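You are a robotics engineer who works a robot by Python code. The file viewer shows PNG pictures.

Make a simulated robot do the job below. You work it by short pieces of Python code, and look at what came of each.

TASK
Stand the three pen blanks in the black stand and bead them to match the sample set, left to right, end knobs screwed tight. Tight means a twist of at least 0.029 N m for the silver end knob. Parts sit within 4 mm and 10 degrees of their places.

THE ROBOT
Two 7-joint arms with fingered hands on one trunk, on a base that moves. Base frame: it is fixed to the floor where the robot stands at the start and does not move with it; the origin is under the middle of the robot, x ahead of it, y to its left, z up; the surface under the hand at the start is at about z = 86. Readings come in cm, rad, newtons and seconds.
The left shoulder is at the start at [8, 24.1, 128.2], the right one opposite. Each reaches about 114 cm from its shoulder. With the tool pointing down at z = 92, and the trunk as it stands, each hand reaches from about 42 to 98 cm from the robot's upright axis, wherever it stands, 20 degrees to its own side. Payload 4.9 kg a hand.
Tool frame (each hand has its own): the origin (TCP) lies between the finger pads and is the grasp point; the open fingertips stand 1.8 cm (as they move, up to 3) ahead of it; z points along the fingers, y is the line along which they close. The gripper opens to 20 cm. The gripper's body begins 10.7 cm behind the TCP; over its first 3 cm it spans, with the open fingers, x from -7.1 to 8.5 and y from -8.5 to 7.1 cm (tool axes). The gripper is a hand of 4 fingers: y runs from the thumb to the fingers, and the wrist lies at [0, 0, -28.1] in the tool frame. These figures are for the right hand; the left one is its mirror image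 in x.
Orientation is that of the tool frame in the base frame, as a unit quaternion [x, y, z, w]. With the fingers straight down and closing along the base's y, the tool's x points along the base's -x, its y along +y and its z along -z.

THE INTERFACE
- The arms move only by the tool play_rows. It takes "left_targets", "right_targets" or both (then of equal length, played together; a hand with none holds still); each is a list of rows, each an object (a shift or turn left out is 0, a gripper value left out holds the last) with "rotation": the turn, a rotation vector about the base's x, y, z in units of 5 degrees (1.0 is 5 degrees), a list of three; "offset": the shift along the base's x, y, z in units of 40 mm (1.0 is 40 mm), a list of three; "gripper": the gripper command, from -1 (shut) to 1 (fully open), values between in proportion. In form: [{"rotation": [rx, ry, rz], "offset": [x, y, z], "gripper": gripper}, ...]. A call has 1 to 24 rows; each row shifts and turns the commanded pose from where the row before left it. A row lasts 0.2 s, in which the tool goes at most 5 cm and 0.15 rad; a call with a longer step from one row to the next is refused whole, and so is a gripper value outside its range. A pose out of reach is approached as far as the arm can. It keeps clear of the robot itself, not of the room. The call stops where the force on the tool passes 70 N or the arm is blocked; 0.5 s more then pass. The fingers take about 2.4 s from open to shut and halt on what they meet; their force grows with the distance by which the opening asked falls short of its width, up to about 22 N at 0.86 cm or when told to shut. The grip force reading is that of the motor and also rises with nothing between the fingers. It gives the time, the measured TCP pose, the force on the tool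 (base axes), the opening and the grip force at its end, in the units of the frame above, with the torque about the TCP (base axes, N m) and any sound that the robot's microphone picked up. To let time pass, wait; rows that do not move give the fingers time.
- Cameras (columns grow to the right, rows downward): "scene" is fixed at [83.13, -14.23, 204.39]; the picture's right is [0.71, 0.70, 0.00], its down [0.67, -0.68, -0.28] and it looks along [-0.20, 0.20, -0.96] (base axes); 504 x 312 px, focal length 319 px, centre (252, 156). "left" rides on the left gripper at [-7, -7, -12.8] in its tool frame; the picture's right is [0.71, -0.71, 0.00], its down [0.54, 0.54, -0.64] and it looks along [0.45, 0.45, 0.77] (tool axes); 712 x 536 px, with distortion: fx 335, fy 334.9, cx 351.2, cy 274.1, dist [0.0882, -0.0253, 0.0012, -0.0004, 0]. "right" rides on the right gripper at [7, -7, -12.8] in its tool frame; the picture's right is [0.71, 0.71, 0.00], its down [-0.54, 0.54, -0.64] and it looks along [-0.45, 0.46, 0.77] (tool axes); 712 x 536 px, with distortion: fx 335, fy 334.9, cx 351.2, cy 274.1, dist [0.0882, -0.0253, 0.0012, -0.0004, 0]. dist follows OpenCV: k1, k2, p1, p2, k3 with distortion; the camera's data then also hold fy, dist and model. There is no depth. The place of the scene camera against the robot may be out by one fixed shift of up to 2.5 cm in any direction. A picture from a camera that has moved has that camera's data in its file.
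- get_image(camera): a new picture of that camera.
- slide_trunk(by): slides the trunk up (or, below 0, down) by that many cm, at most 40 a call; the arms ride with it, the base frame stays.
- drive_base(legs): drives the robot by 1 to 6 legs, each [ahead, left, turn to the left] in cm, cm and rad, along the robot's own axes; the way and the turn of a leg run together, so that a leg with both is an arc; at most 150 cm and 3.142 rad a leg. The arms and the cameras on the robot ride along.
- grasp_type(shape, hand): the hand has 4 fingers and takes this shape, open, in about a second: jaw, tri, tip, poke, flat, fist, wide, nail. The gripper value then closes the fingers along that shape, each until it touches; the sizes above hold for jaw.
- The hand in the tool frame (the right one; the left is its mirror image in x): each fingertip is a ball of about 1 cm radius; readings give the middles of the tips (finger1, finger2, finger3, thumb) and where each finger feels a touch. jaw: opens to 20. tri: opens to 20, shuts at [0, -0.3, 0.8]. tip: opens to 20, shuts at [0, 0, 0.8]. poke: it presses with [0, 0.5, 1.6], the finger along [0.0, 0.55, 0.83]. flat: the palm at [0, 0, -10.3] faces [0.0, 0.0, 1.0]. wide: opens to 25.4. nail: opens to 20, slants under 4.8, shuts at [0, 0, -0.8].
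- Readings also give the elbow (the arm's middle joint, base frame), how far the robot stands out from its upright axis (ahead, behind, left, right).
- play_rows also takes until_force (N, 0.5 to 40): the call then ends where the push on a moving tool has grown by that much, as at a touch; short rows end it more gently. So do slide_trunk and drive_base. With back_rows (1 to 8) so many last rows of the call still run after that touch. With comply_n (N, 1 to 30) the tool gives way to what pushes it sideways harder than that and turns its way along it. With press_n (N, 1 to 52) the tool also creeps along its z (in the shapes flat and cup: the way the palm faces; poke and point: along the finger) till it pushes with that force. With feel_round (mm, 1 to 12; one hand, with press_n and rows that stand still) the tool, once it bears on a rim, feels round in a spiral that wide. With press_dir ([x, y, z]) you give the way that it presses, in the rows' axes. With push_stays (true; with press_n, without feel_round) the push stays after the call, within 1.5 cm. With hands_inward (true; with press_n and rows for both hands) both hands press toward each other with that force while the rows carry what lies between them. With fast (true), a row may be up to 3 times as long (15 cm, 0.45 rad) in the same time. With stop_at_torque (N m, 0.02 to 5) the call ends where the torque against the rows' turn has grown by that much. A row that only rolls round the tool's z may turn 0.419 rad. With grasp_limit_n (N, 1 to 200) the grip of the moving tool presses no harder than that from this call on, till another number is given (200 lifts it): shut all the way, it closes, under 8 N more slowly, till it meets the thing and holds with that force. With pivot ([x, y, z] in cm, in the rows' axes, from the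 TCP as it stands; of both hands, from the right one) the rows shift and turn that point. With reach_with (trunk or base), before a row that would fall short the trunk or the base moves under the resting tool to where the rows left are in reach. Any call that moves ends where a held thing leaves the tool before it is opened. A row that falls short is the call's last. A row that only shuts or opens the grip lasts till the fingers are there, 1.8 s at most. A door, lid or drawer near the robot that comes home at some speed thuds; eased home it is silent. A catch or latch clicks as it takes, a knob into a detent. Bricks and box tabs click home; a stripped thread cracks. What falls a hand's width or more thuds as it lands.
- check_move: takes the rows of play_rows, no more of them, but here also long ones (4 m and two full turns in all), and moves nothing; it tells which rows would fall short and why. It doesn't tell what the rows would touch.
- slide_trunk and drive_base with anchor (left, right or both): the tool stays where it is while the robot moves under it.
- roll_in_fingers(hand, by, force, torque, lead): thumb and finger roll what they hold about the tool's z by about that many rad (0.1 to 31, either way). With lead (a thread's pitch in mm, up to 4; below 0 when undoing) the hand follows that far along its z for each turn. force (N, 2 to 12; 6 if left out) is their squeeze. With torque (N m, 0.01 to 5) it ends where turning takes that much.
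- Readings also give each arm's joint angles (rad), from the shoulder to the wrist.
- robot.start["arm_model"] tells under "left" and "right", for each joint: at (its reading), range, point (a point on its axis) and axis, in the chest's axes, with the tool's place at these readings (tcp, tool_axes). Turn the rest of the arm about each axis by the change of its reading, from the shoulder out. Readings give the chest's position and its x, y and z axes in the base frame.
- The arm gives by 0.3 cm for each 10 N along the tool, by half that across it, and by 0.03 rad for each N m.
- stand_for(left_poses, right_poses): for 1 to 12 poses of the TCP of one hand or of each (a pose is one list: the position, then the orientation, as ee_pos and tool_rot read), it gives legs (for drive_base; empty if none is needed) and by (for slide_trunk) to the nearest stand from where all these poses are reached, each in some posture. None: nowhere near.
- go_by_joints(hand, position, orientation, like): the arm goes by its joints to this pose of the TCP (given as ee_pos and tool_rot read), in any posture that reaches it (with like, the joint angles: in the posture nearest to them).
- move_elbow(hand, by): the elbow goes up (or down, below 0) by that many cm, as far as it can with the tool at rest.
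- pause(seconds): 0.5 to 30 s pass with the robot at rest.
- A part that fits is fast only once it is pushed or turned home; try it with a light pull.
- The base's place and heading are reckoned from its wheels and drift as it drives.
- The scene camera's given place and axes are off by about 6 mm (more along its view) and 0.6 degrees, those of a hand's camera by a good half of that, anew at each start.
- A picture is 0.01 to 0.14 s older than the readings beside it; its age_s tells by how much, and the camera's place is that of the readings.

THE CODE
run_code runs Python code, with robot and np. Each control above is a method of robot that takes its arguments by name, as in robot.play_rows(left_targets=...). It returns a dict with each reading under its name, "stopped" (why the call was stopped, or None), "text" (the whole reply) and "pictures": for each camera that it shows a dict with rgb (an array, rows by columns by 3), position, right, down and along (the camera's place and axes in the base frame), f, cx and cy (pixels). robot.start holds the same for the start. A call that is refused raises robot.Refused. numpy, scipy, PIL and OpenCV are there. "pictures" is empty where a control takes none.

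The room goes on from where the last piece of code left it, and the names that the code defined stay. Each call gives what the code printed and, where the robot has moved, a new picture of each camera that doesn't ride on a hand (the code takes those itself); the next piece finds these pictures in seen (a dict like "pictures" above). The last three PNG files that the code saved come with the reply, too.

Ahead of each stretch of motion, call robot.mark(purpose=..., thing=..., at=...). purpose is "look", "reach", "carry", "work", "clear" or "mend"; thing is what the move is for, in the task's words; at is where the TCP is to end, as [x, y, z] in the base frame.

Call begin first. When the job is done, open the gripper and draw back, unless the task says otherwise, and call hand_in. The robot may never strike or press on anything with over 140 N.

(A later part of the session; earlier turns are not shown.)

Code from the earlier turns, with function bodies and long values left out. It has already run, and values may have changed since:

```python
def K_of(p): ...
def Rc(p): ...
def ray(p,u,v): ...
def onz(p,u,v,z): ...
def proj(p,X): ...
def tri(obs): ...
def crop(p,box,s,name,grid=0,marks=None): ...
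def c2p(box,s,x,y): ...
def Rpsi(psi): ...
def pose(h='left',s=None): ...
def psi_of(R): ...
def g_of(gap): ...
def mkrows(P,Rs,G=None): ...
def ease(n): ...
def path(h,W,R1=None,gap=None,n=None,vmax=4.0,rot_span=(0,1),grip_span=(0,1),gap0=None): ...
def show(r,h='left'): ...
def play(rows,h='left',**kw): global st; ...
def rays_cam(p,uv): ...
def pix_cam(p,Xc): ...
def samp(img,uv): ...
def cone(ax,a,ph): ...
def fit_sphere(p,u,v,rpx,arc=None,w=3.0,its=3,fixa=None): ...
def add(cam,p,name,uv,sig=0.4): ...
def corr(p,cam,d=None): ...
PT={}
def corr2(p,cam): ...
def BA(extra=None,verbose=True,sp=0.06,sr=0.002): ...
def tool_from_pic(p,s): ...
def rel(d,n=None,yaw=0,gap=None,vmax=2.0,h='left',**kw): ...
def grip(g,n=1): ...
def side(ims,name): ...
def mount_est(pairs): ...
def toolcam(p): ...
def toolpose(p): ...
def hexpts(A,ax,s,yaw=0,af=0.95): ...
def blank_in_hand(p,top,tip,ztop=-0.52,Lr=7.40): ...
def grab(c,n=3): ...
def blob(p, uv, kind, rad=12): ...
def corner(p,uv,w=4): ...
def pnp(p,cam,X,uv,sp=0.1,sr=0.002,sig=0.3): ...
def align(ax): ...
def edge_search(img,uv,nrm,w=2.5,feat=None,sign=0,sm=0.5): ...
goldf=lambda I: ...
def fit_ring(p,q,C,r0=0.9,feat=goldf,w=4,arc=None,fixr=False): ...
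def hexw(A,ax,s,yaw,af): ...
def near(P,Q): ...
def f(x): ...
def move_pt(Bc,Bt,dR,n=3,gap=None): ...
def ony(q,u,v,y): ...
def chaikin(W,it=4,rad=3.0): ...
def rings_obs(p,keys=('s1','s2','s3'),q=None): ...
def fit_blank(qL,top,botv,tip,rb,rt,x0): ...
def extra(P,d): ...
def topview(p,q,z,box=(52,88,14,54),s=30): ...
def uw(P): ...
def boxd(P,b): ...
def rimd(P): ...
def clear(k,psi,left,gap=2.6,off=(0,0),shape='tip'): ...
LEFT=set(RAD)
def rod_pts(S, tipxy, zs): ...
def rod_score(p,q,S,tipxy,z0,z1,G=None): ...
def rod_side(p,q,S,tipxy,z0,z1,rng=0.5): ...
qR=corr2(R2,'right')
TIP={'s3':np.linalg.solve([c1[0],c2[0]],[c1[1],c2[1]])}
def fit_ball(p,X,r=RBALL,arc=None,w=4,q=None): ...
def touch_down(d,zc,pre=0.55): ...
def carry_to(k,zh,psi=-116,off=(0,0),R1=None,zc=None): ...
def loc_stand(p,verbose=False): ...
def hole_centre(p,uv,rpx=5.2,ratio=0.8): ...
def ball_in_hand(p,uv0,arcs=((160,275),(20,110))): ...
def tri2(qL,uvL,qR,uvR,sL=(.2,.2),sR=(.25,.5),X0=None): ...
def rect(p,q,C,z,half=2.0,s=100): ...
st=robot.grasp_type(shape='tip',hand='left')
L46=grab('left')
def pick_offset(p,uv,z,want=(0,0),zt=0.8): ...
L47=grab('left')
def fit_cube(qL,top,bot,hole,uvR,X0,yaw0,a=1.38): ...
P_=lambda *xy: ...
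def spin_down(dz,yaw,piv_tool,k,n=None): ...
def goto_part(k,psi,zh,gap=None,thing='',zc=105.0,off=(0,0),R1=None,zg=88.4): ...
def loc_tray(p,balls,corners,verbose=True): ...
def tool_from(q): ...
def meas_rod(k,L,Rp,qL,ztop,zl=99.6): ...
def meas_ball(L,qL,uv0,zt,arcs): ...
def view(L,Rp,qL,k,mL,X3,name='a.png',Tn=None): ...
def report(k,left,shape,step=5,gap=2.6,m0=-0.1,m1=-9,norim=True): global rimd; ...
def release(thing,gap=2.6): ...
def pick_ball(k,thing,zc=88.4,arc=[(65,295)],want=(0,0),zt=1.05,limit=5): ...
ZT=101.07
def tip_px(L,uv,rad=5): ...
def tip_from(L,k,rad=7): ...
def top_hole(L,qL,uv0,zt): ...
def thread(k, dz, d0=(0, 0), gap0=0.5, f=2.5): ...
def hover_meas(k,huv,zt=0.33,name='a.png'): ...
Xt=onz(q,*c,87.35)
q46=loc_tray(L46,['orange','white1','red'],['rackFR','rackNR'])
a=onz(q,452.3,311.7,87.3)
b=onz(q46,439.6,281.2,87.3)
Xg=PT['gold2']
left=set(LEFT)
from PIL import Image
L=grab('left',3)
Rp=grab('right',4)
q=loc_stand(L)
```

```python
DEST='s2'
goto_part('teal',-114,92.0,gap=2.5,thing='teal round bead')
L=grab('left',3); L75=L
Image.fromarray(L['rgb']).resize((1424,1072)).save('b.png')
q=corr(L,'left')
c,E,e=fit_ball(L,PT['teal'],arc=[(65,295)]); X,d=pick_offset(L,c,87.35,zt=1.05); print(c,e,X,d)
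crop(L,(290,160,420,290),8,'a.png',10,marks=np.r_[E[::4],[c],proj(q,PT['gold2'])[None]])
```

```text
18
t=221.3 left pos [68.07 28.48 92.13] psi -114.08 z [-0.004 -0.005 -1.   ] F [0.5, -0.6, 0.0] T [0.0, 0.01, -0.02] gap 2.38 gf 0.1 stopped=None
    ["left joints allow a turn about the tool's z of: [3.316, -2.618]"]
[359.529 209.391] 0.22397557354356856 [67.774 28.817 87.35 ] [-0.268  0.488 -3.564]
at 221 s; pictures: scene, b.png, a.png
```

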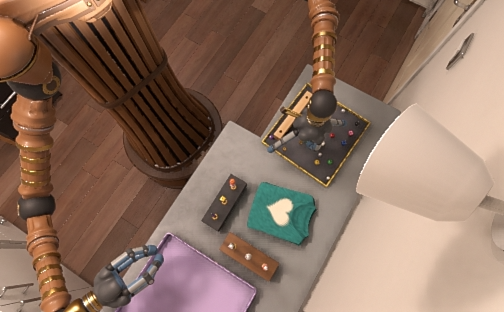

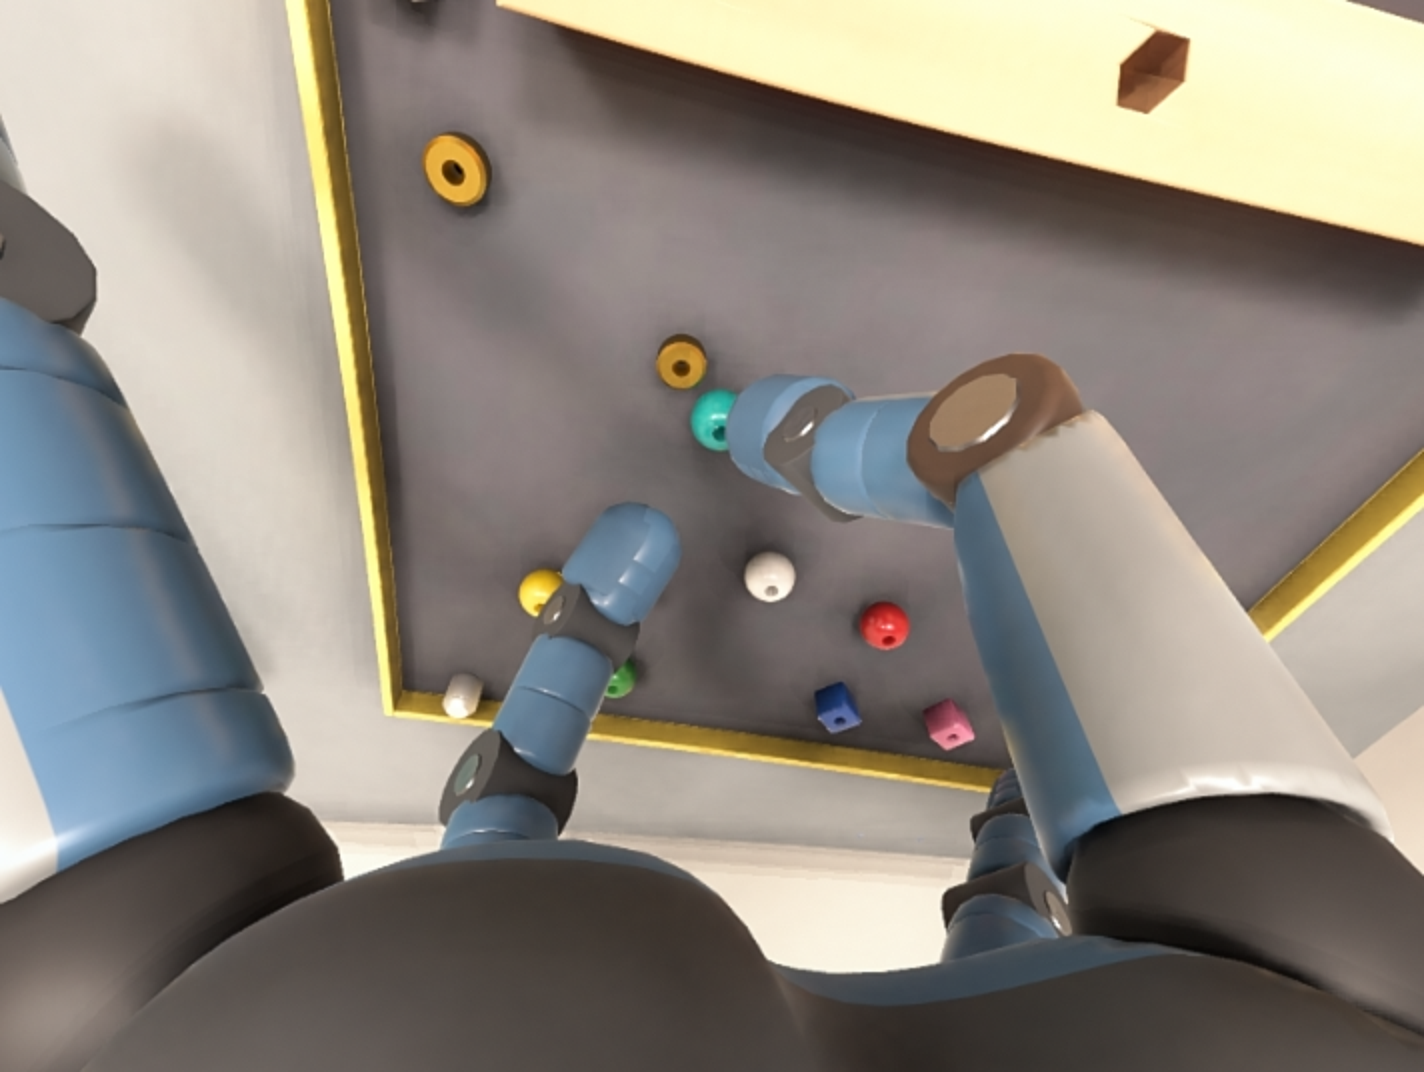

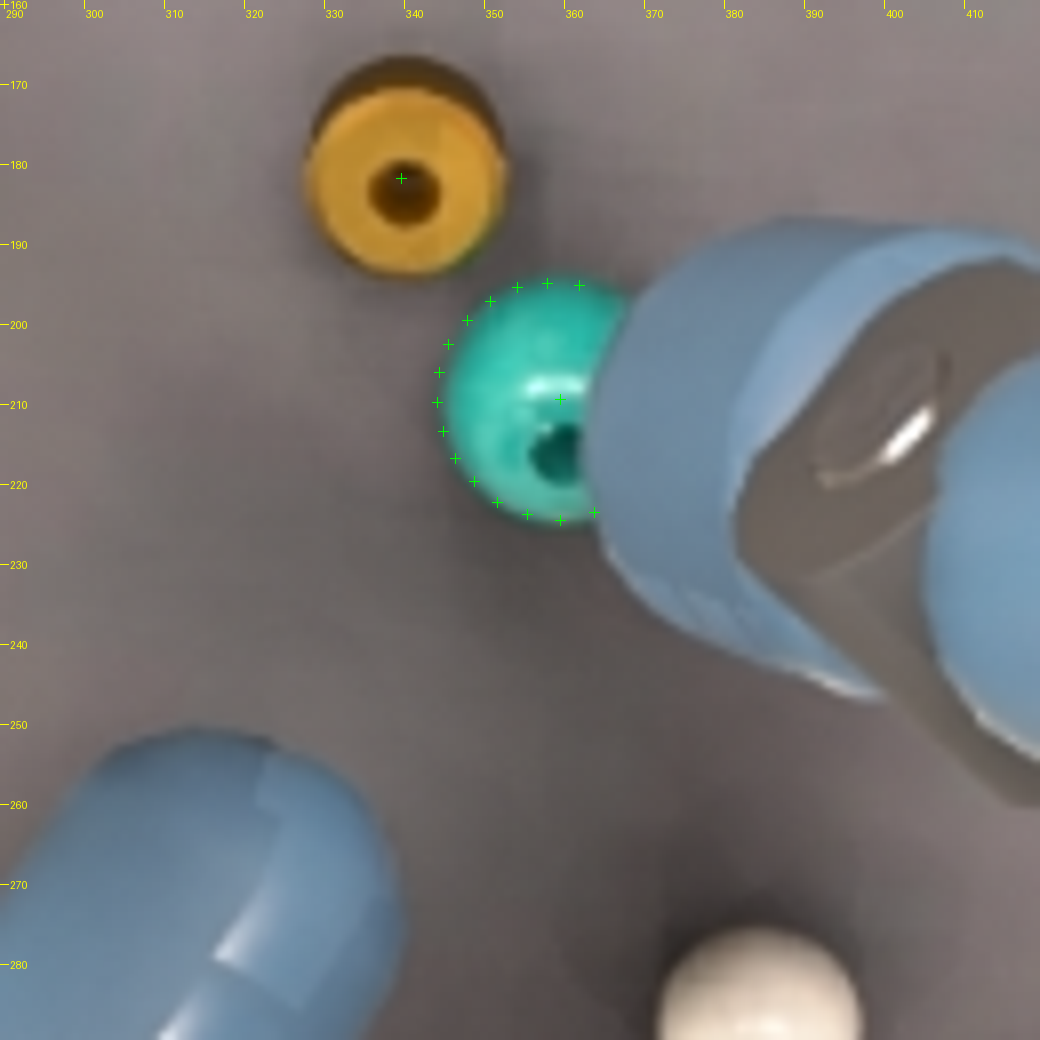

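```python
PT['teal']=X.copy(); print(clear('teal',-114,LEFT,gap=2.4))
g=onz(q,340,182.5,87.35); print('gold2',g)
touch_down(d,88.4); L=grab('left'); ims=[crop(L,(315,200,390,300),6,None,10)]
if st['left_ee_pos'][2]<88.7:
    play(grip(-1),grasp_limit_n=5)
    robot.mark(purpose='carry',thing='teal round bead',at=[*map(float,TIP[DEST]),101.0])
    play([{'offset':[0,0,0.9/4]}]*3); L=grab('left'); ims.append(crop(L,(315,200,390,300),6,None,10)); LEFT.discard('teal')
side(ims,'a.png')
```

```text
[(0.5, 'gold2'), (-1.3, 'rim')]
gold2 [66.627 27.199 87.35 ]
t=223.9 left pos [67.76 28.84 88.36] psi -114.08 z [-0.003 -0.007 -1.   ] F [-0.3, -0.1, -0.5] T [0.02, 0.02, -0.02] gap 2.37 gf 0.0 stopped=stopped in row 7 (left hand): the force on the tool changed by as much as was asked; the commanded pose now lies on the row's line, as far along as the tool got
    ["left joints allow a turn about the tool's z of: [3.316, -2.793]", "stopped in row 7 (left hand): the force on the tool changed by as much as was asked; the commanded pose now lies on the row's line, as far along as the tool got"]
t=225.2 left pos [67.75 28.84 88.37] psi -114.08 z [-0.003 -0.007 -1.   ] F [-0.1, 0.7, 0.3] T [-0.03, 0.02, -0.01] gap 1.33 gf 4.7 stopped=None
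    ['left_mean force: [-0.08, -0.22, 0.45]', 'left_touch: [-, [0.01, 0.79, 0.96], -, [0.11, -0.85, 1.02]]', 'right_mean force: [0.1, 0.1, -0.07]', "left joints allow a turn about the tool's z of: [3.316, -2.793]"]
t=226.2 left pos [67.69 28.93 91.02] psi -114.08 z [-0.003 -0.007 -1.   ] F [0.4, 0.9, -0.5] T [-0.05, -0.02, -0.02] gap 1.25 gf 4.6 stopped=None
    ['left_touch: [-, [-0.06, 0.8, 0.98], -, [0.11, -0.83, 1.04]]', "left joints allow a turn about the tool's z of: [3.316, -2.618]"]
at 226 s; pictures: scene, a.png
```

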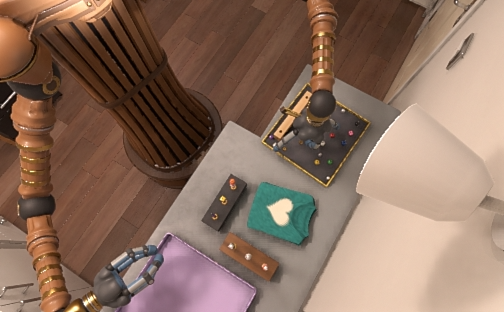

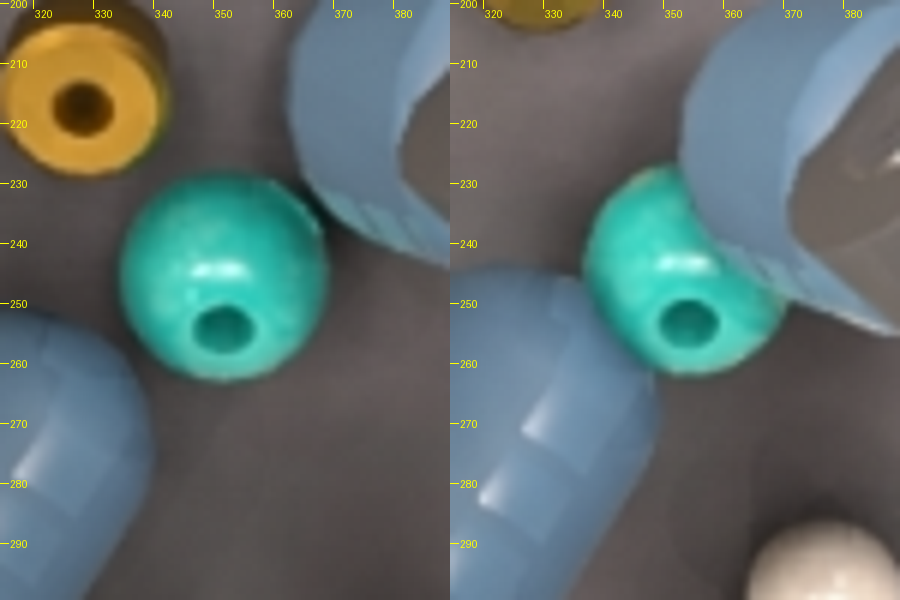

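```python
PT['gold2']=np.array([66.66,27.2,86.95])
carry_to('s2',104.6)
L,Rp,qL,T2,H=hover_meas('s2',(354,253))
```

```text
t=230.7 left pos [ 63.03  -9.77 104.74] psi -116.24 z [ 0.  0. -1.] F [-0.2, -0.6, -0.2] T [0.01, -0.04, -0.02] gap 1.14 gf 5.0 stopped=None
    ['left_touch: [-, [-0.01, 0.85, 0.98], -, [0.1, -0.94, 1.01]]', "left joints allow a turn about the tool's z of: [3.84, -2.269]"]
loc 7 shift [-0.029 -0.064  0.059] rms 0.44
tip px [351.842 219.36 ] 30 [ 63.046  -9.736 101.07 ] right px [370.735 146.127]
hole [354.637 252.894] [ 62.93   -9.646 104.346] d(old tip) [ 0.123 -0.087] d(new tip) [ 0.116 -0.09 ] gap 1.71611743217251
at 231 s; pictures: scene, a.png
```

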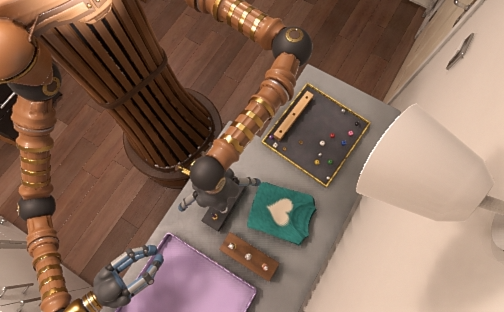

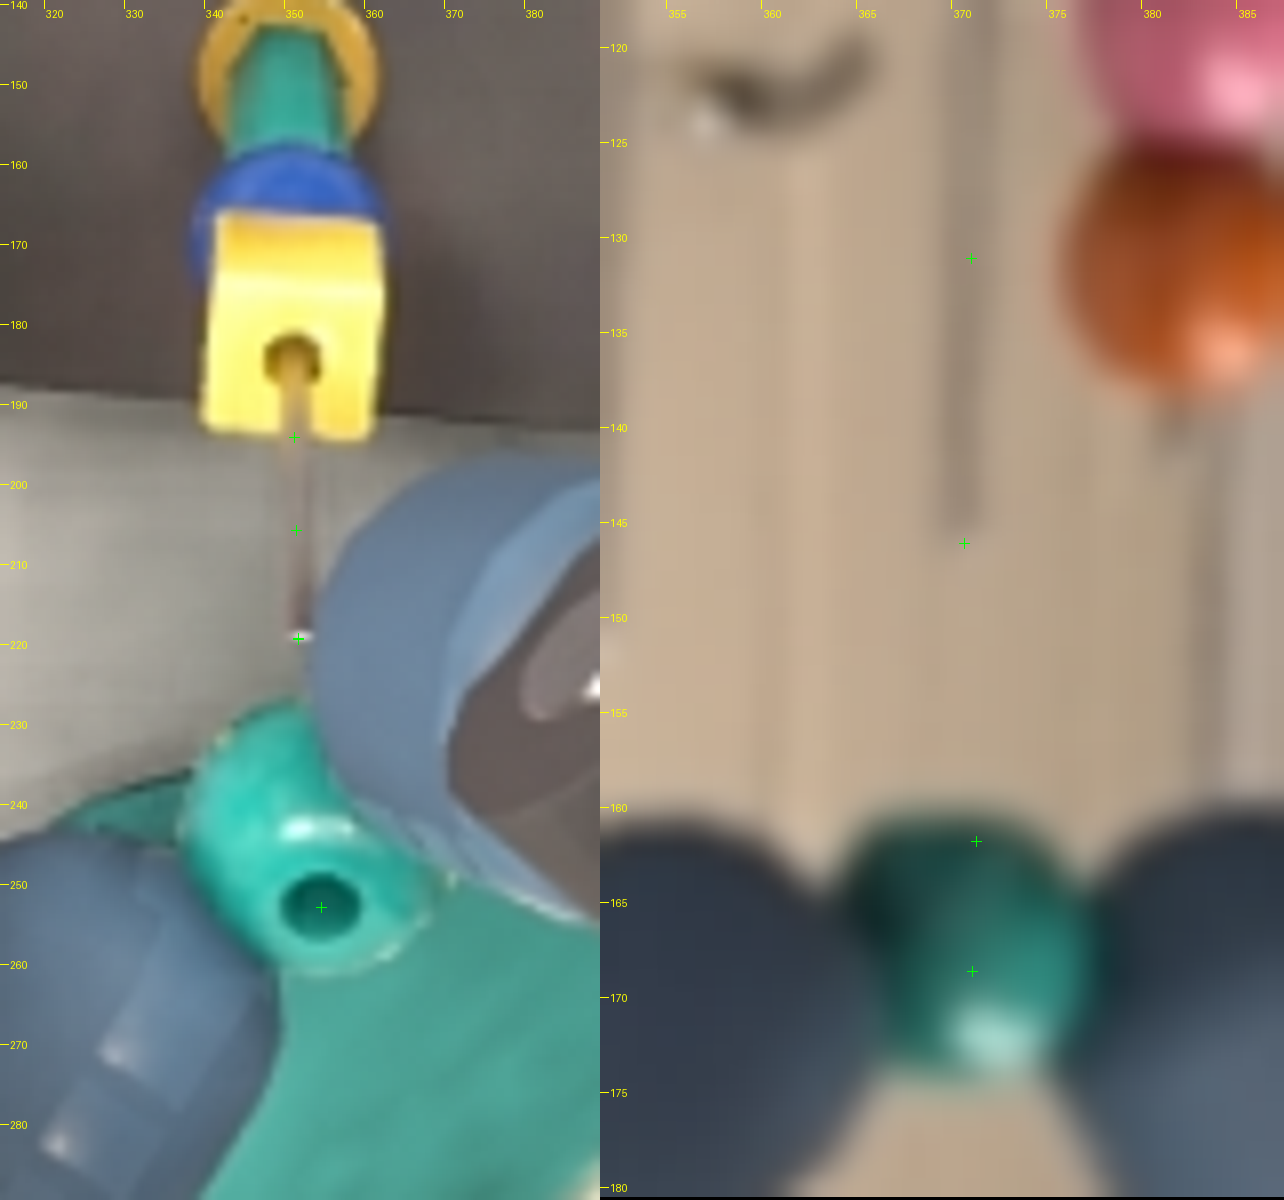

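```python
robot.mark(purpose='carry',thing='teal round bead',at=[63.06,-9.85,99.1])
thread('s2',5.6,(0.06,-0.13),gap0=1.54)
L=grab('left',3); Rp=grab('right',4)
side([crop(L,(315,180,390,310),7,None,10),crop(Rp,(345,90,400,160),13,None,5)],'a.png')
```

```text
t=234.0 left pos [63.2  -9.83 99.  ] psi -116.24 z [ 0.  0. -1.] F [-0.3, -0.4, -0.8] T [0.0, 0.0, 0.06] gap 1.14 gf 4.6 stopped=None
    ['left_touch: [-, [0.04, 0.74, 1.0], -, [0.11, -0.88, 1.03]]', "left joints allow a turn about the tool's z of: [3.84, -2.094]"]
at 234 s; pictures: scene, a.png
```

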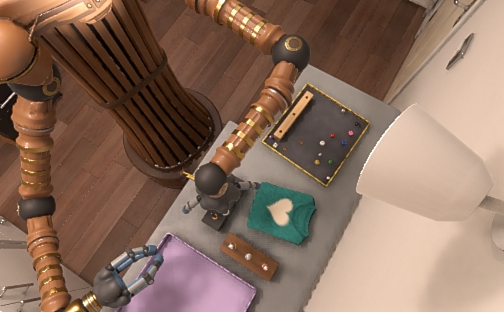

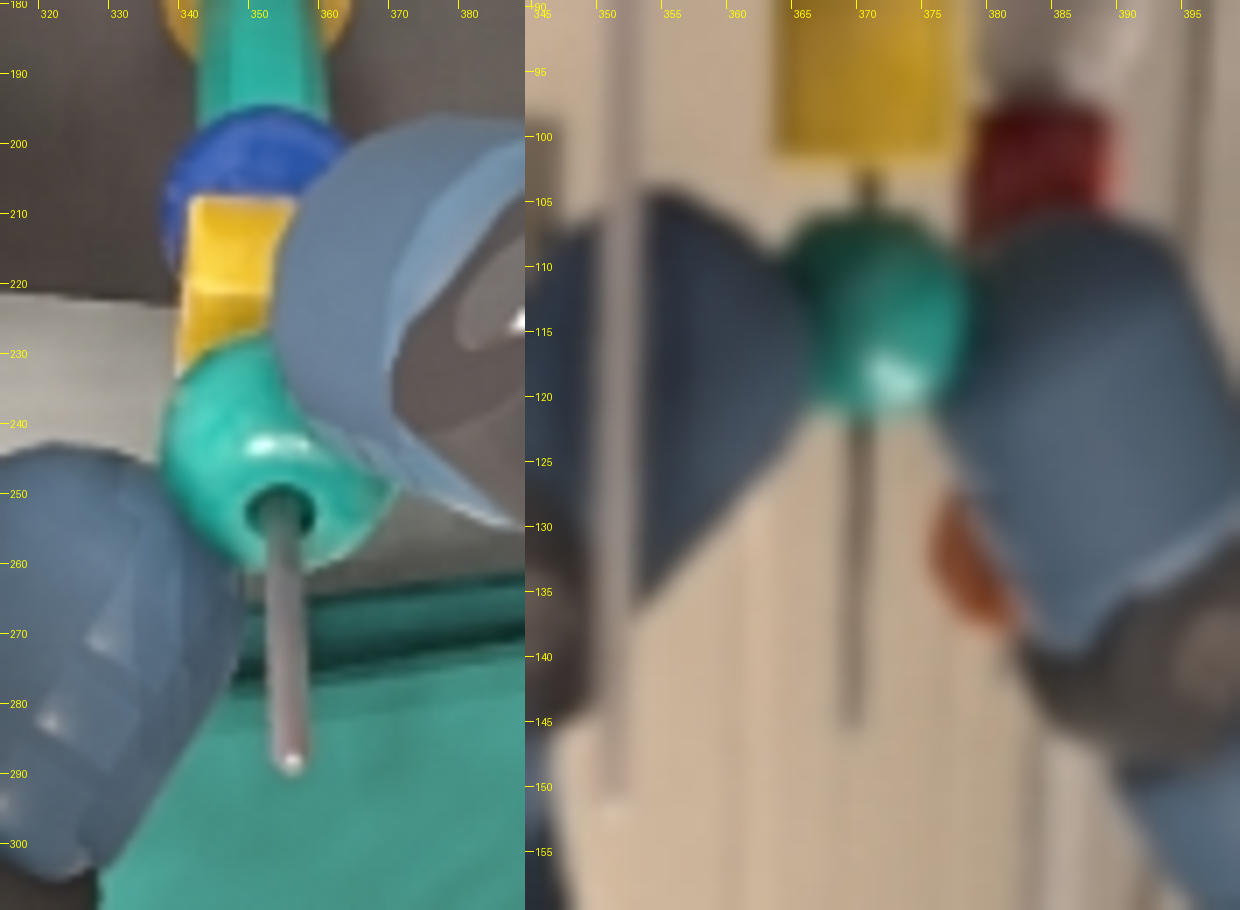

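```python
release('teal round bead',2.6)
L=grab('left',3); Rp=grab('right',4)
TIP['s2']=np.array([63.15,-9.8]); T,uv=tip_from(L,'s2',7); TIP['s2']=T
side([crop(L,(315,180,390,310),7,None,10,marks=[uv]),crop(Rp,(345,90,400,160),13,None,5,marks=proj(qR,np.r_[T,ZT]))],'a.png')
for k,sh in (('gold2','nail'),('white1','nail'),('white1','tip'),('gold1','nail')): report(k,LEFT-({'gold2'} if k!='gold2' else set()),sh,gap=2.4)
```

```text
t=235.5 left pos [63.19 -9.82 99.03] psi -116.24 z [ 0.  0. -1.] F [0.7, -0.2, 0.6] T [0.03, 0.04, 0.02] gap 2.56 gf 0.0 stopped=None
    ['left_mean force: [-0.01, -0.04, 0.29]', 'right_mean force: [0.09, -0.02, 0.03]', "left joints allow a turn about the tool's z of: [3.84, -2.094]"]
tip px [355.757 287.812] 65 [ 63.163  -9.571 101.07 ] right px [369.779 145.99 ]
gold2 nail  -205:0.8/-1.2rim -200:0.8/-1.3rim -195:0.8/-1.3rim -190:0.9/-1.2rim -185:1.1/-1.2rim -180:1.3/-1.2rim -175:1.6/-1.3rim -170:2.0/-1.7green -165:2.3/-1.3rim -160:2.7/-1.1rim -155:3.1/-1.3rim -150:3.4/-1.3rim -145:3.5/-1.4purple -140:3.2/-1.3rim -135:2.9/-1.3rim -130:2.7/-1.3rim -125:2.4/-1.6red -120:2.2/-1.2red -115:2.0/-0.1red -110:1.8/0.6 -105:1.6/1.0 -100:1.5/1.4 -95:1.4/1.7 -90:1.4/1.9 -85:1.4/2.0 -80:1.4/2.0 -75:1.4/1.9 -70:1.4/1.7 -65:1.5/1.4 -60:1.6/0.2rack -55:1.7/-1.0rack -50:1.9/-2.1rack -45:1.5/-2.5rack -40:1.3/-2.5rack -35:1.0/-2.1rack -30:0.9/-1.4rack
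white1 nail  -125:0.2/-1.3gold1 -120:0.6/-1.1pcube -115:1.0/-2.0pcube -110:1.3/-1.0pcube -105:1.6/-1.3rim -100:1.9/-1.3rim -95:2.2/-1.2rim -90:2.4/-1.3rim -85:2.6/-1.2rim -80:2.7/-1.2rim -75:2.6/-1.3rim -70:2.4/-1.2rim -65:2.2/-1.3rim -60:2.0/-1.2rim -55:1.7/-1.0rim -50:1.4/-0.4rim -45:1.0/-0.7knobC -40:0.7/-1.6knobC -35:0.3/-1.2rim
white1 tip  -205:1.1/0.5 -200:1.0/-0.1rack -195:1.0/-0.7rack -190:1.0/-1.1rack -185:1.0/-1.4rack -180:1.0/-1.7rack -175:1.0/-1.8rack -170:1.1/-1.8rack -165:1.1/-1.7rack -160:1.0/-1.5rack -155:1.0/-1.2rack -150:1.0/-0.8rack -145:1.0/-0.3rack -140:1.0/0.3rack -135:1.0/0.5 -130:1.1/-0.8gold1 -125:1.2/-1.3gold1 -120:1.3/-1.1pcube -115:1.5/-2.0pcube -110:1.6/-1.0pcube -105:1.8/-0.1black -100:2.0/0.4 -95:2.2/1.5 -90:2.4/1.8 -85:2.6/0.8 -80:2.7/0.2knobB -75:2.6/0.4 -70:2.4/1.3 -65:2.2/1.9 -60:2.1/1.9 -55:1.9/1.8 -50:1.7/0.6 -45:1.5/-0.7knobC -40:1.4/-1.6knobC -35:1.2/-0.4knobC -30:1.1/0.8
gold1 nail
at 236 s; pictures: scene, a.png
```

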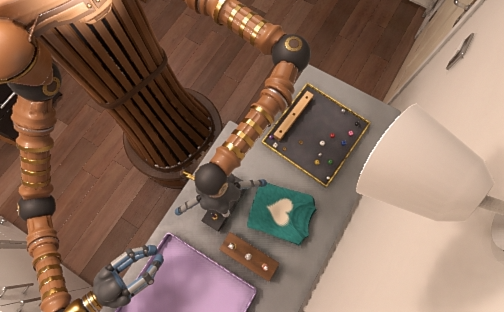

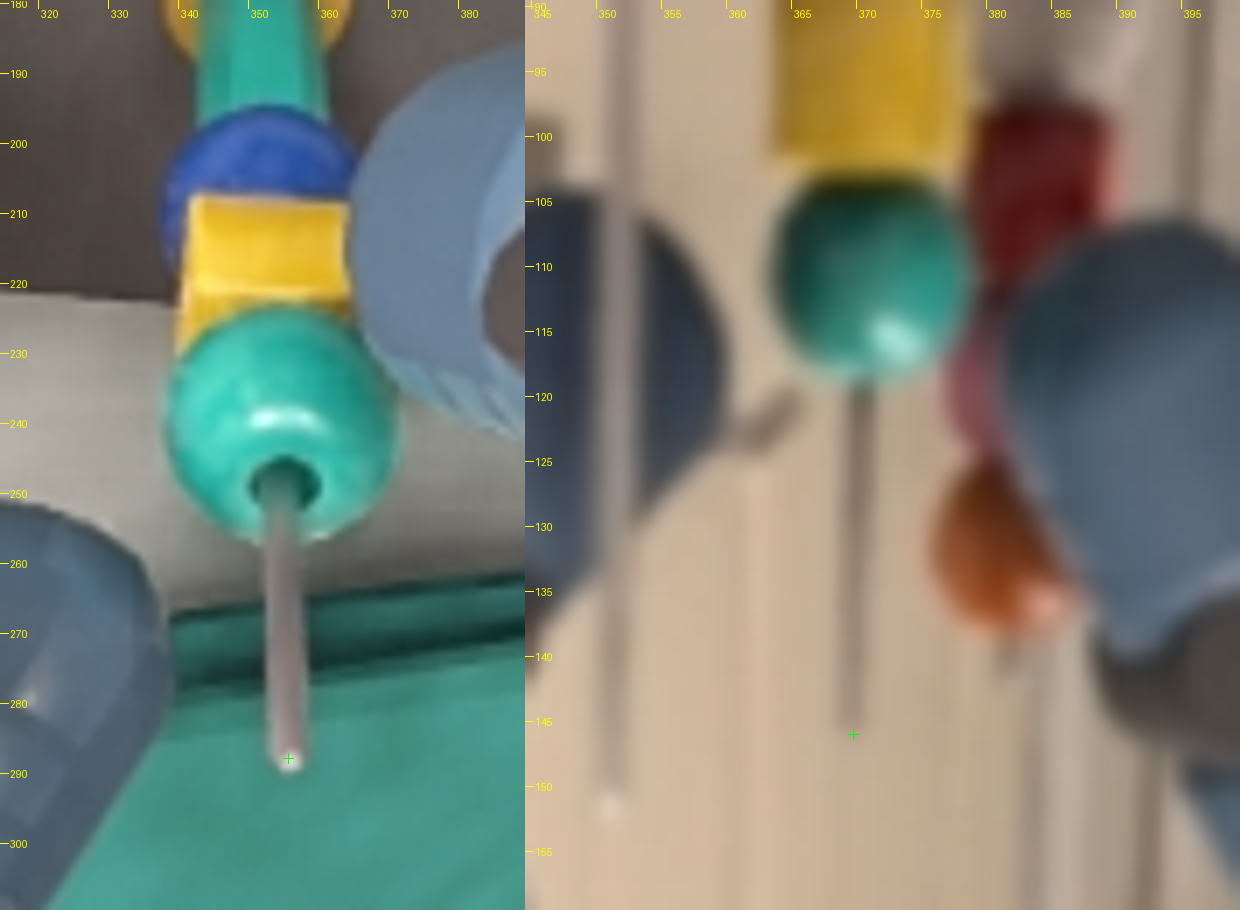

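```python
p,R=pose()
robot.mark(purpose='reach',thing='gold spacer',at=[66.66,27.2,86.7])
play(path('left',[[p[0],p[1],103.5],[p[0]+0.3,p[1]+3,105.8],[p[0]+0.6,p[1]+7,106]],-110,vmax=3.5,rot_span=(0.5,1)))
st=robot.grasp_type(shape='nail',hand='left'); show(st)
goto_part('gold2',-97,89.9,gap=2.4,thing='gold spacer',zg=86.7,zc=104)
L=grab('left',3); L76=L
Image.fromarray(L['rgb']).resize((1424,1072)).save('b.png')
q=corr(L,'left')
crop(L,(300,180,410,300),8,'a.png',10,marks=proj(q,np.r_[PT['gold2'][:2],87.35])[None])
```

```text
t=237.2 left pos [ 63.77  -2.75 105.88] psi -109.95 z [ 0.002  0.001 -1.   ] F [0.2, 0.1, 0.0] T [-0.01, 0.01, 0.0] gap 2.56 gf 0.1 stopped=None
    ["left joints allow a turn about the tool's z of: [4.014, -1.92]"]
t=238.1 left pos [ 63.77  -2.73 105.88] psi -109.95 z [ 0.002  0.001 -1.   ] F [0.6, 0.0, -0.4] T [-0.02, 0.0, -0.02] gap 19.07 gf 0.1 stopped=None
15
t=242.1 left pos [66.63 27.06 90.12] psi -97.13 z [-0.001  0.001 -1.   ] F [0.5, -0.3, 0.0] T [-0.02, 0.03, -0.03] gap 2.38 gf 0.0 stopped=None
    ["left joints allow a turn about the tool's z of: [3.665, -2.443]"]
at 242 s; pictures: scene, b.png, a.png
```

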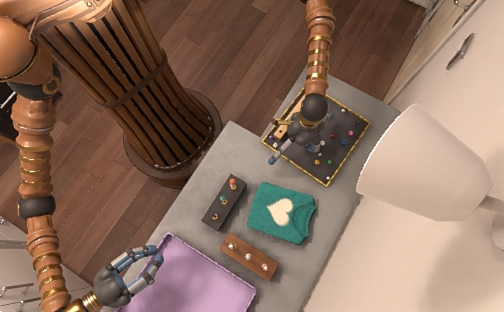

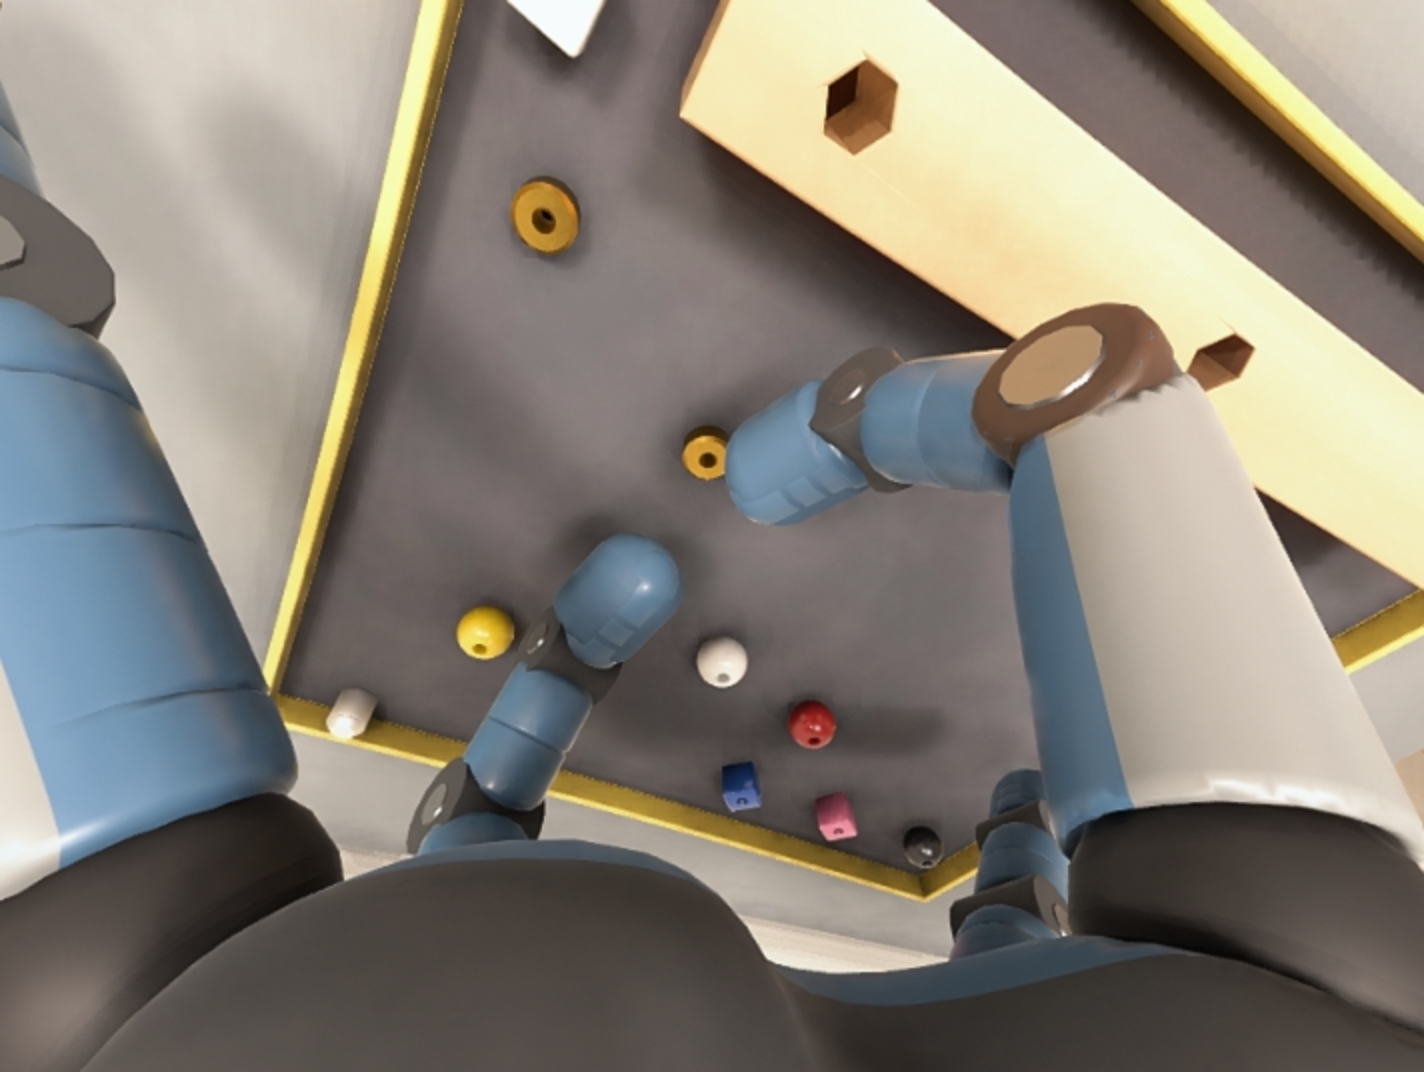

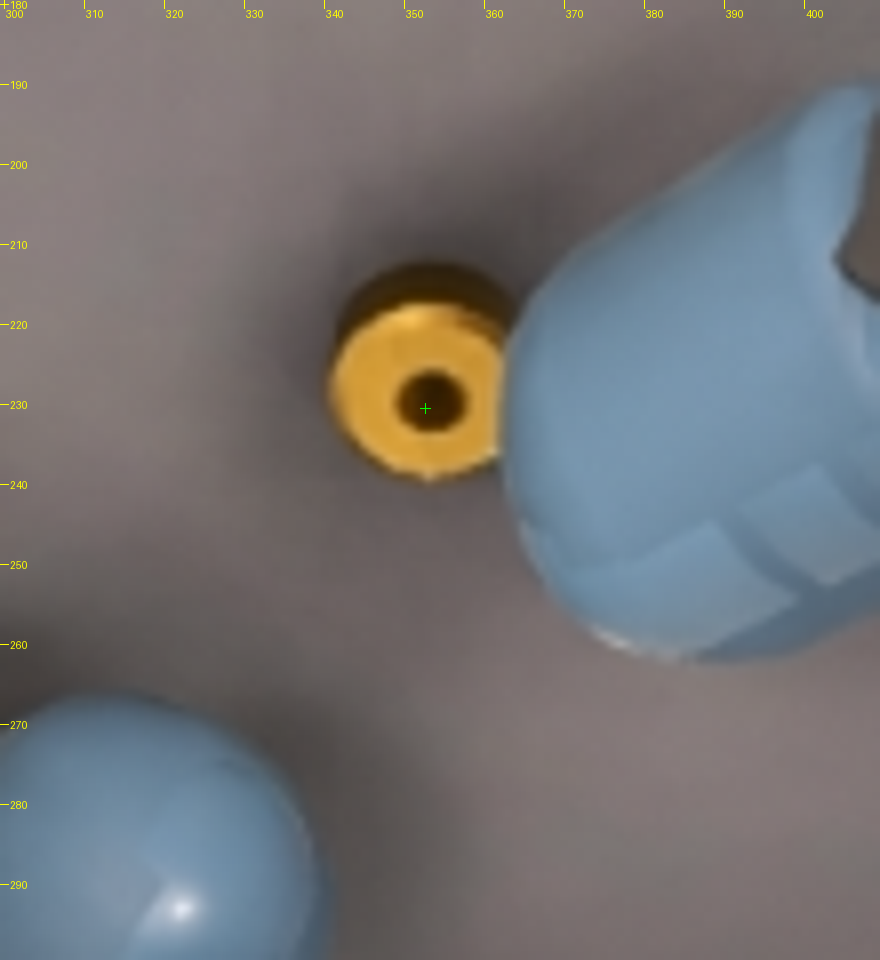

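```python
X,d=pick_offset(L,(353.5,229.5),87.33,zt=-0.6); print(X,d)
touch_down(d,86.7); L=grab('left'); ims=[crop(L,(315,220,390,320),6,None,10)]
if st['left_ee_pos'][2]<87.0:
    play(grip(-1),grasp_limit_n=5,press_n=3)
    robot.mark(purpose='carry',thing='gold spacer',at=[*map(float,TIP[DEST]),99.5])
    play([{'offset':[0,0,0.8/4]}]*4); L=grab('left'); ims.append(crop(L,(315,220,390,320),6,None,10)); LEFT.discard('gold2')
side(ims,'a.png')
```

```text
[66.59  27.201 87.33 ] [-0.034  0.233 -3.317]
t=244.2 left pos [66.68 27.25 87.15] psi -97.29 z [-0.004  0.002 -1.   ] F [1.8, 0.7, 0.7] T [0.02, 0.05, -0.02] gap 2.39 gf 0.1 stopped=stopped in row 5 (left hand): the force on the tool changed by as much as was asked; the commanded pose now lies on the row's line, as far along as the tool got
    ['left_touch: [-, -, -, [-0.22, -6.86, -2.67]]', "left joints allow a turn about the tool's z of: [3.665, -2.443]", "stopped in row 5 (left hand): the force on the tool changed by as much as was asked; the commanded pose now lies on the row's line, as far along as the tool got"]
at 244 s; pictures: scene, a.png
```

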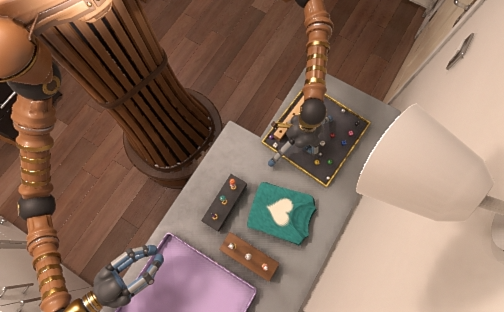

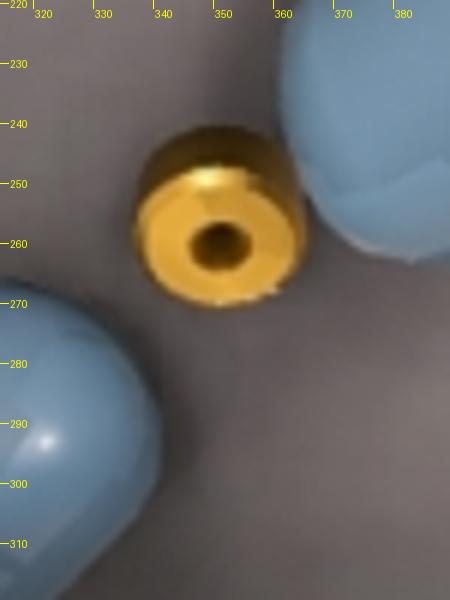

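```python
X,d=pick_offset(L,(351.2,260.3),87.33,zt=-0.6); print(X,d)
robot.mark(purpose='mend',thing='gold spacer',at=[66.6,27.2,86.7])
rows=rel([d[0],d[1],0],n=2,yaw=-12.5)+[{'offset':[0,0,-0.15/4]}]*6
play(rows,until_force=3)
L=grab('left'); ims=[crop(L,(315,220,390,320),6,None,10)]
if st['left_ee_pos'][2]<86.9:
    play(grip(-1),grasp_limit_n=5,press_n=3)
    robot.mark(purpose='carry',thing='gold spacer',at=[*map(float,TIP[DEST]),99.5])
    play([{'offset':[0,0,0.8/4]}]*4); L=grab('left'); ims.append(crop(L,(315,220,390,320),6,None,10)); LEFT.discard('gold2')
side(ims,'a.png')
```

```text
[66.723 27.177 87.33 ] [-0.009  0.071 -0.476]
t=246.4 left pos [66.69 27.51 86.78] psi -108.97 z [-0.006 -0.002 -1.   ] F [-0.3, -0.6, -0.9] T [0.0, 0.04, 0.02] gap 2.44 gf 0.0 stopped=stopped in row 8 (left hand): the force on the tool changed by as much as was asked; the commanded pose now lies on the row's line, as far along as the tool got
    ["left joints allow a turn about the tool's z of: [3.491, -2.618]", "stopped in row 8 (left hand): the force on the tool changed by as much as was asked; the commanded pose now lies on the row's line, as far along as the tool got"]
t=248.3 left pos [66.64 27.48 86.74] psi -109.12 z [-0.003  0.005 -1.   ] F [0.2, 0.7, 7.6] T [0.03, -0.01, 0.02] gap 0.94 gf 4.5 stopped=None
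    ['left_touch: [[-12.98, -0.02, 0.69], [-0.13, 0.52, -0.4], [13.61, 0.04, 0.31], [0.05, -0.68, -0.41]]', "left joints allow a turn about the tool's z of: [3.491, -2.618]"]
t=249.5 left pos [66.64 27.42 89.82] psi -109.12 z [-0.003  0.005 -1.   ] F [0.2, 0.7, -0.1] T [0.01, 0.02, -0.02] gap 0.9 gf 4.7 stopped=None
    ['left_touch: [-, [0.04, 0.53, -0.01], -, [0.0, -0.7, 0.04]]', "left joints allow a turn about the tool's z of: [3.491, -2.618]"]
at 249 s; pictures: scene, a.png
```

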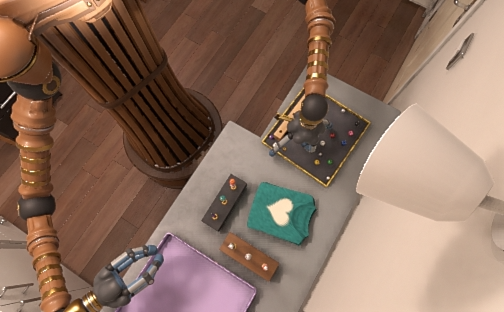

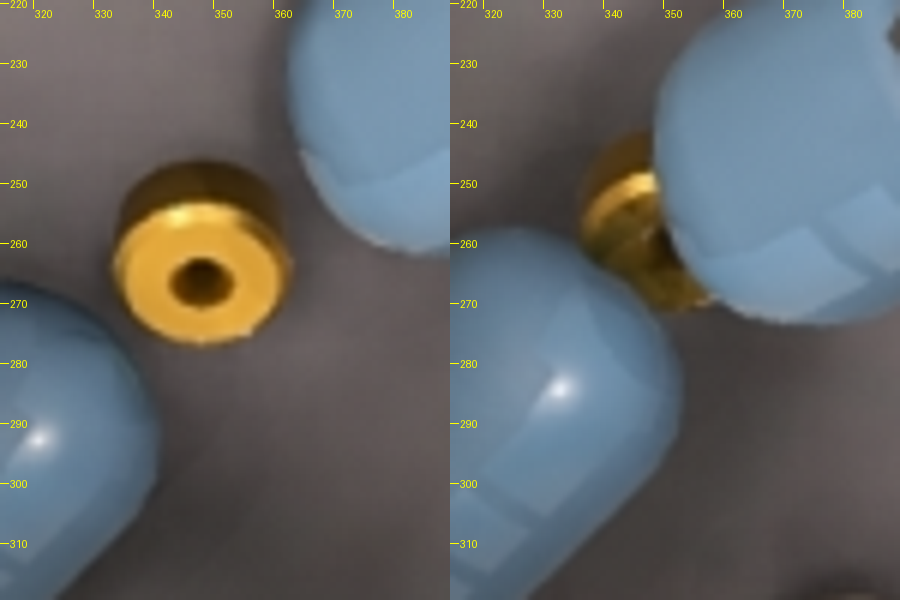

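```python
carry_to('s2',103.3)
L=grab('left',4); Rp=grab('right',8); qL=loc_stand(L,True)
T2,tuv=tip_from(L,'s2',4)
hc=np.array([350.5,260.5]); tc=toolcam(L); H=qL['position']+ray(qL,*hc)*np.linalg.norm(onz(tc,*hc,-0.15)-tc['position'])
print(H,TIP['s2']-H[:2],T2-H[:2])
view(L,Rp,qL,'s2',[hc,tuv],[H,H-[0,0,.75]])
```

```text
t=253.4 left pos [ 63.14  -9.65 103.14] psi -116.50 z [ 0.001 -0.009 -1.   ] F [0.0, -0.7, -1.0] T [0.0, -0.01, -0.01] gap 0.81 gf 5.3 stopped=None
    ['left_touch: [-, [-0.08, 0.67, 0.0], -, [0.04, -0.52, 0.05]]', "left joints allow a turn about the tool's z of: [3.84, -2.269]"]
loc 7 shift [ 0.031  0.03  -0.019] rms 0.39
tip px [347.618 232.911] 5 [ 63.086  -9.82  101.07 ] right px [370.36  146.191]
[ 63.159  -9.618 103.267] [0.003 0.048] [-0.073 -0.202]
at 253 s; pictures: scene, a.png
```

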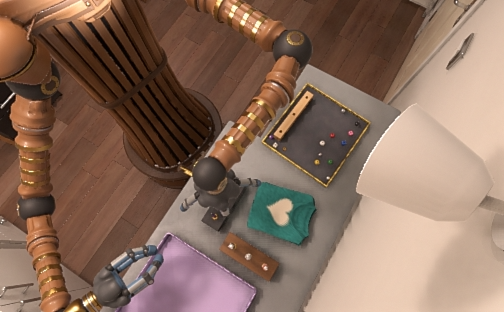

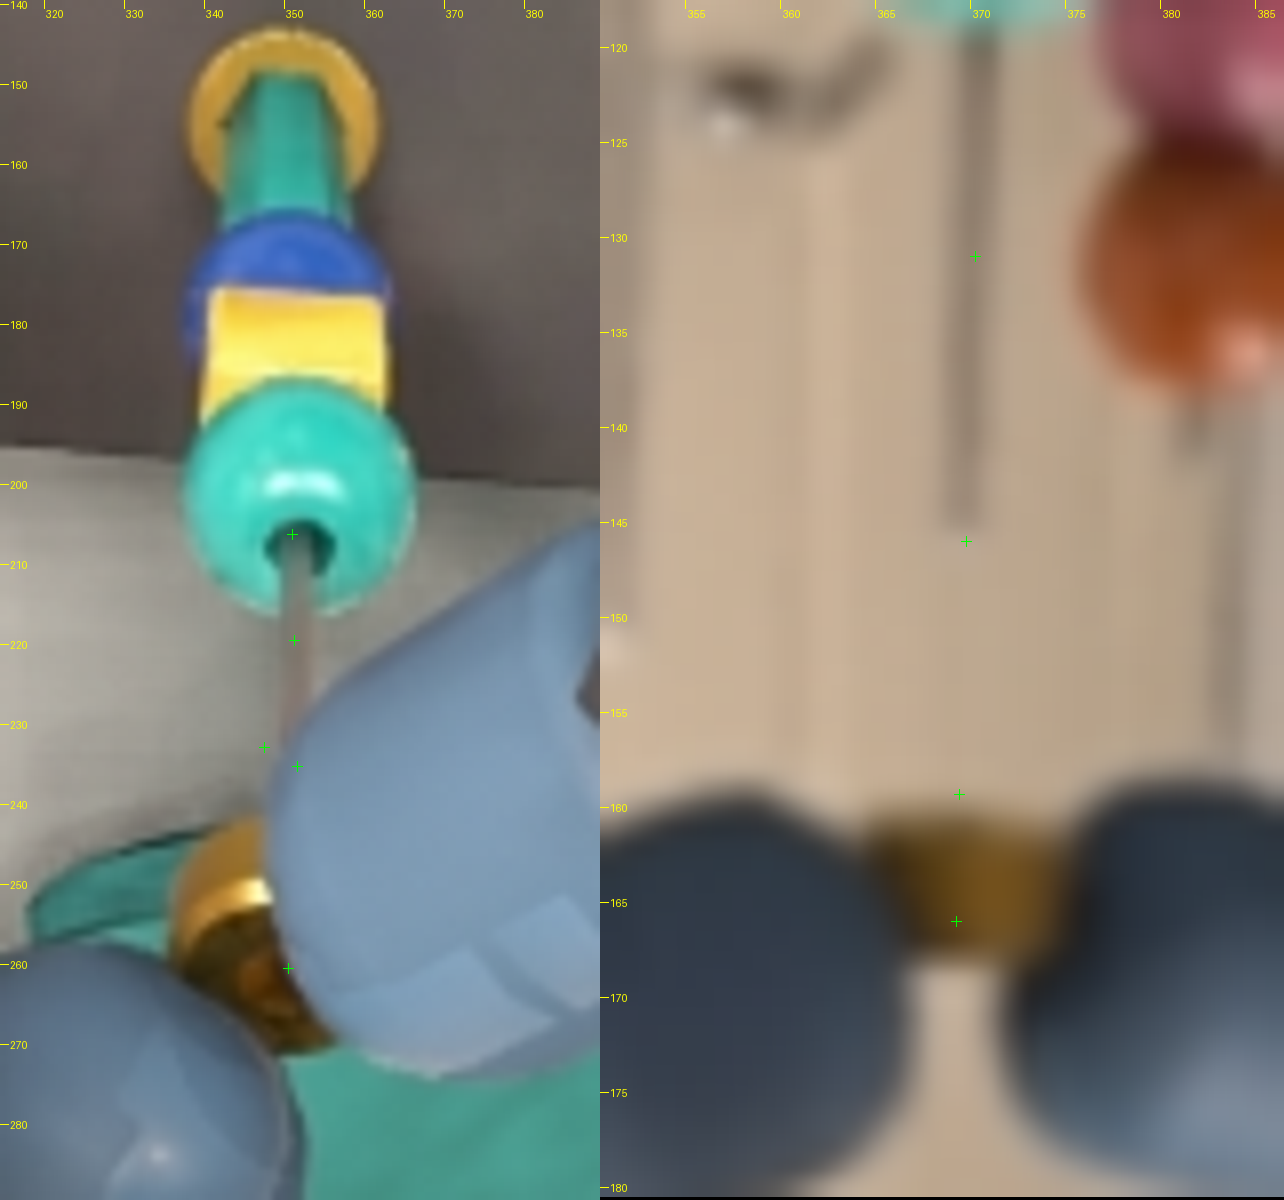

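```python
robot.mark(purpose='carry',thing='gold spacer',at=[63.2,-9.6,99.2])
thread('s2',3.95,(0.08,0.09),gap0=1.6)
L=grab('left',3); Rp=grab('right',4)
side([crop(L,(315,190,390,320),7,None,10),crop(Rp,(345,90,400,160),13,None,5)],'a.png')
```

```text
t=255.9 left pos [63.25 -9.47 99.3 ] psi -116.50 z [ 0.001 -0.009 -1.   ] F [0.3, -1.5, -0.2] T [0.03, 0.01, 0.01] gap 0.81 gf 5.0 stopped=None
    ['left_touch: [-, [-0.01, 0.61, -0.03], -, [-0.04, -0.75, -0.09]]', "left joints allow a turn about the tool's z of: [3.84, -2.094]"]
at 256 s; pictures: scene, a.png
```

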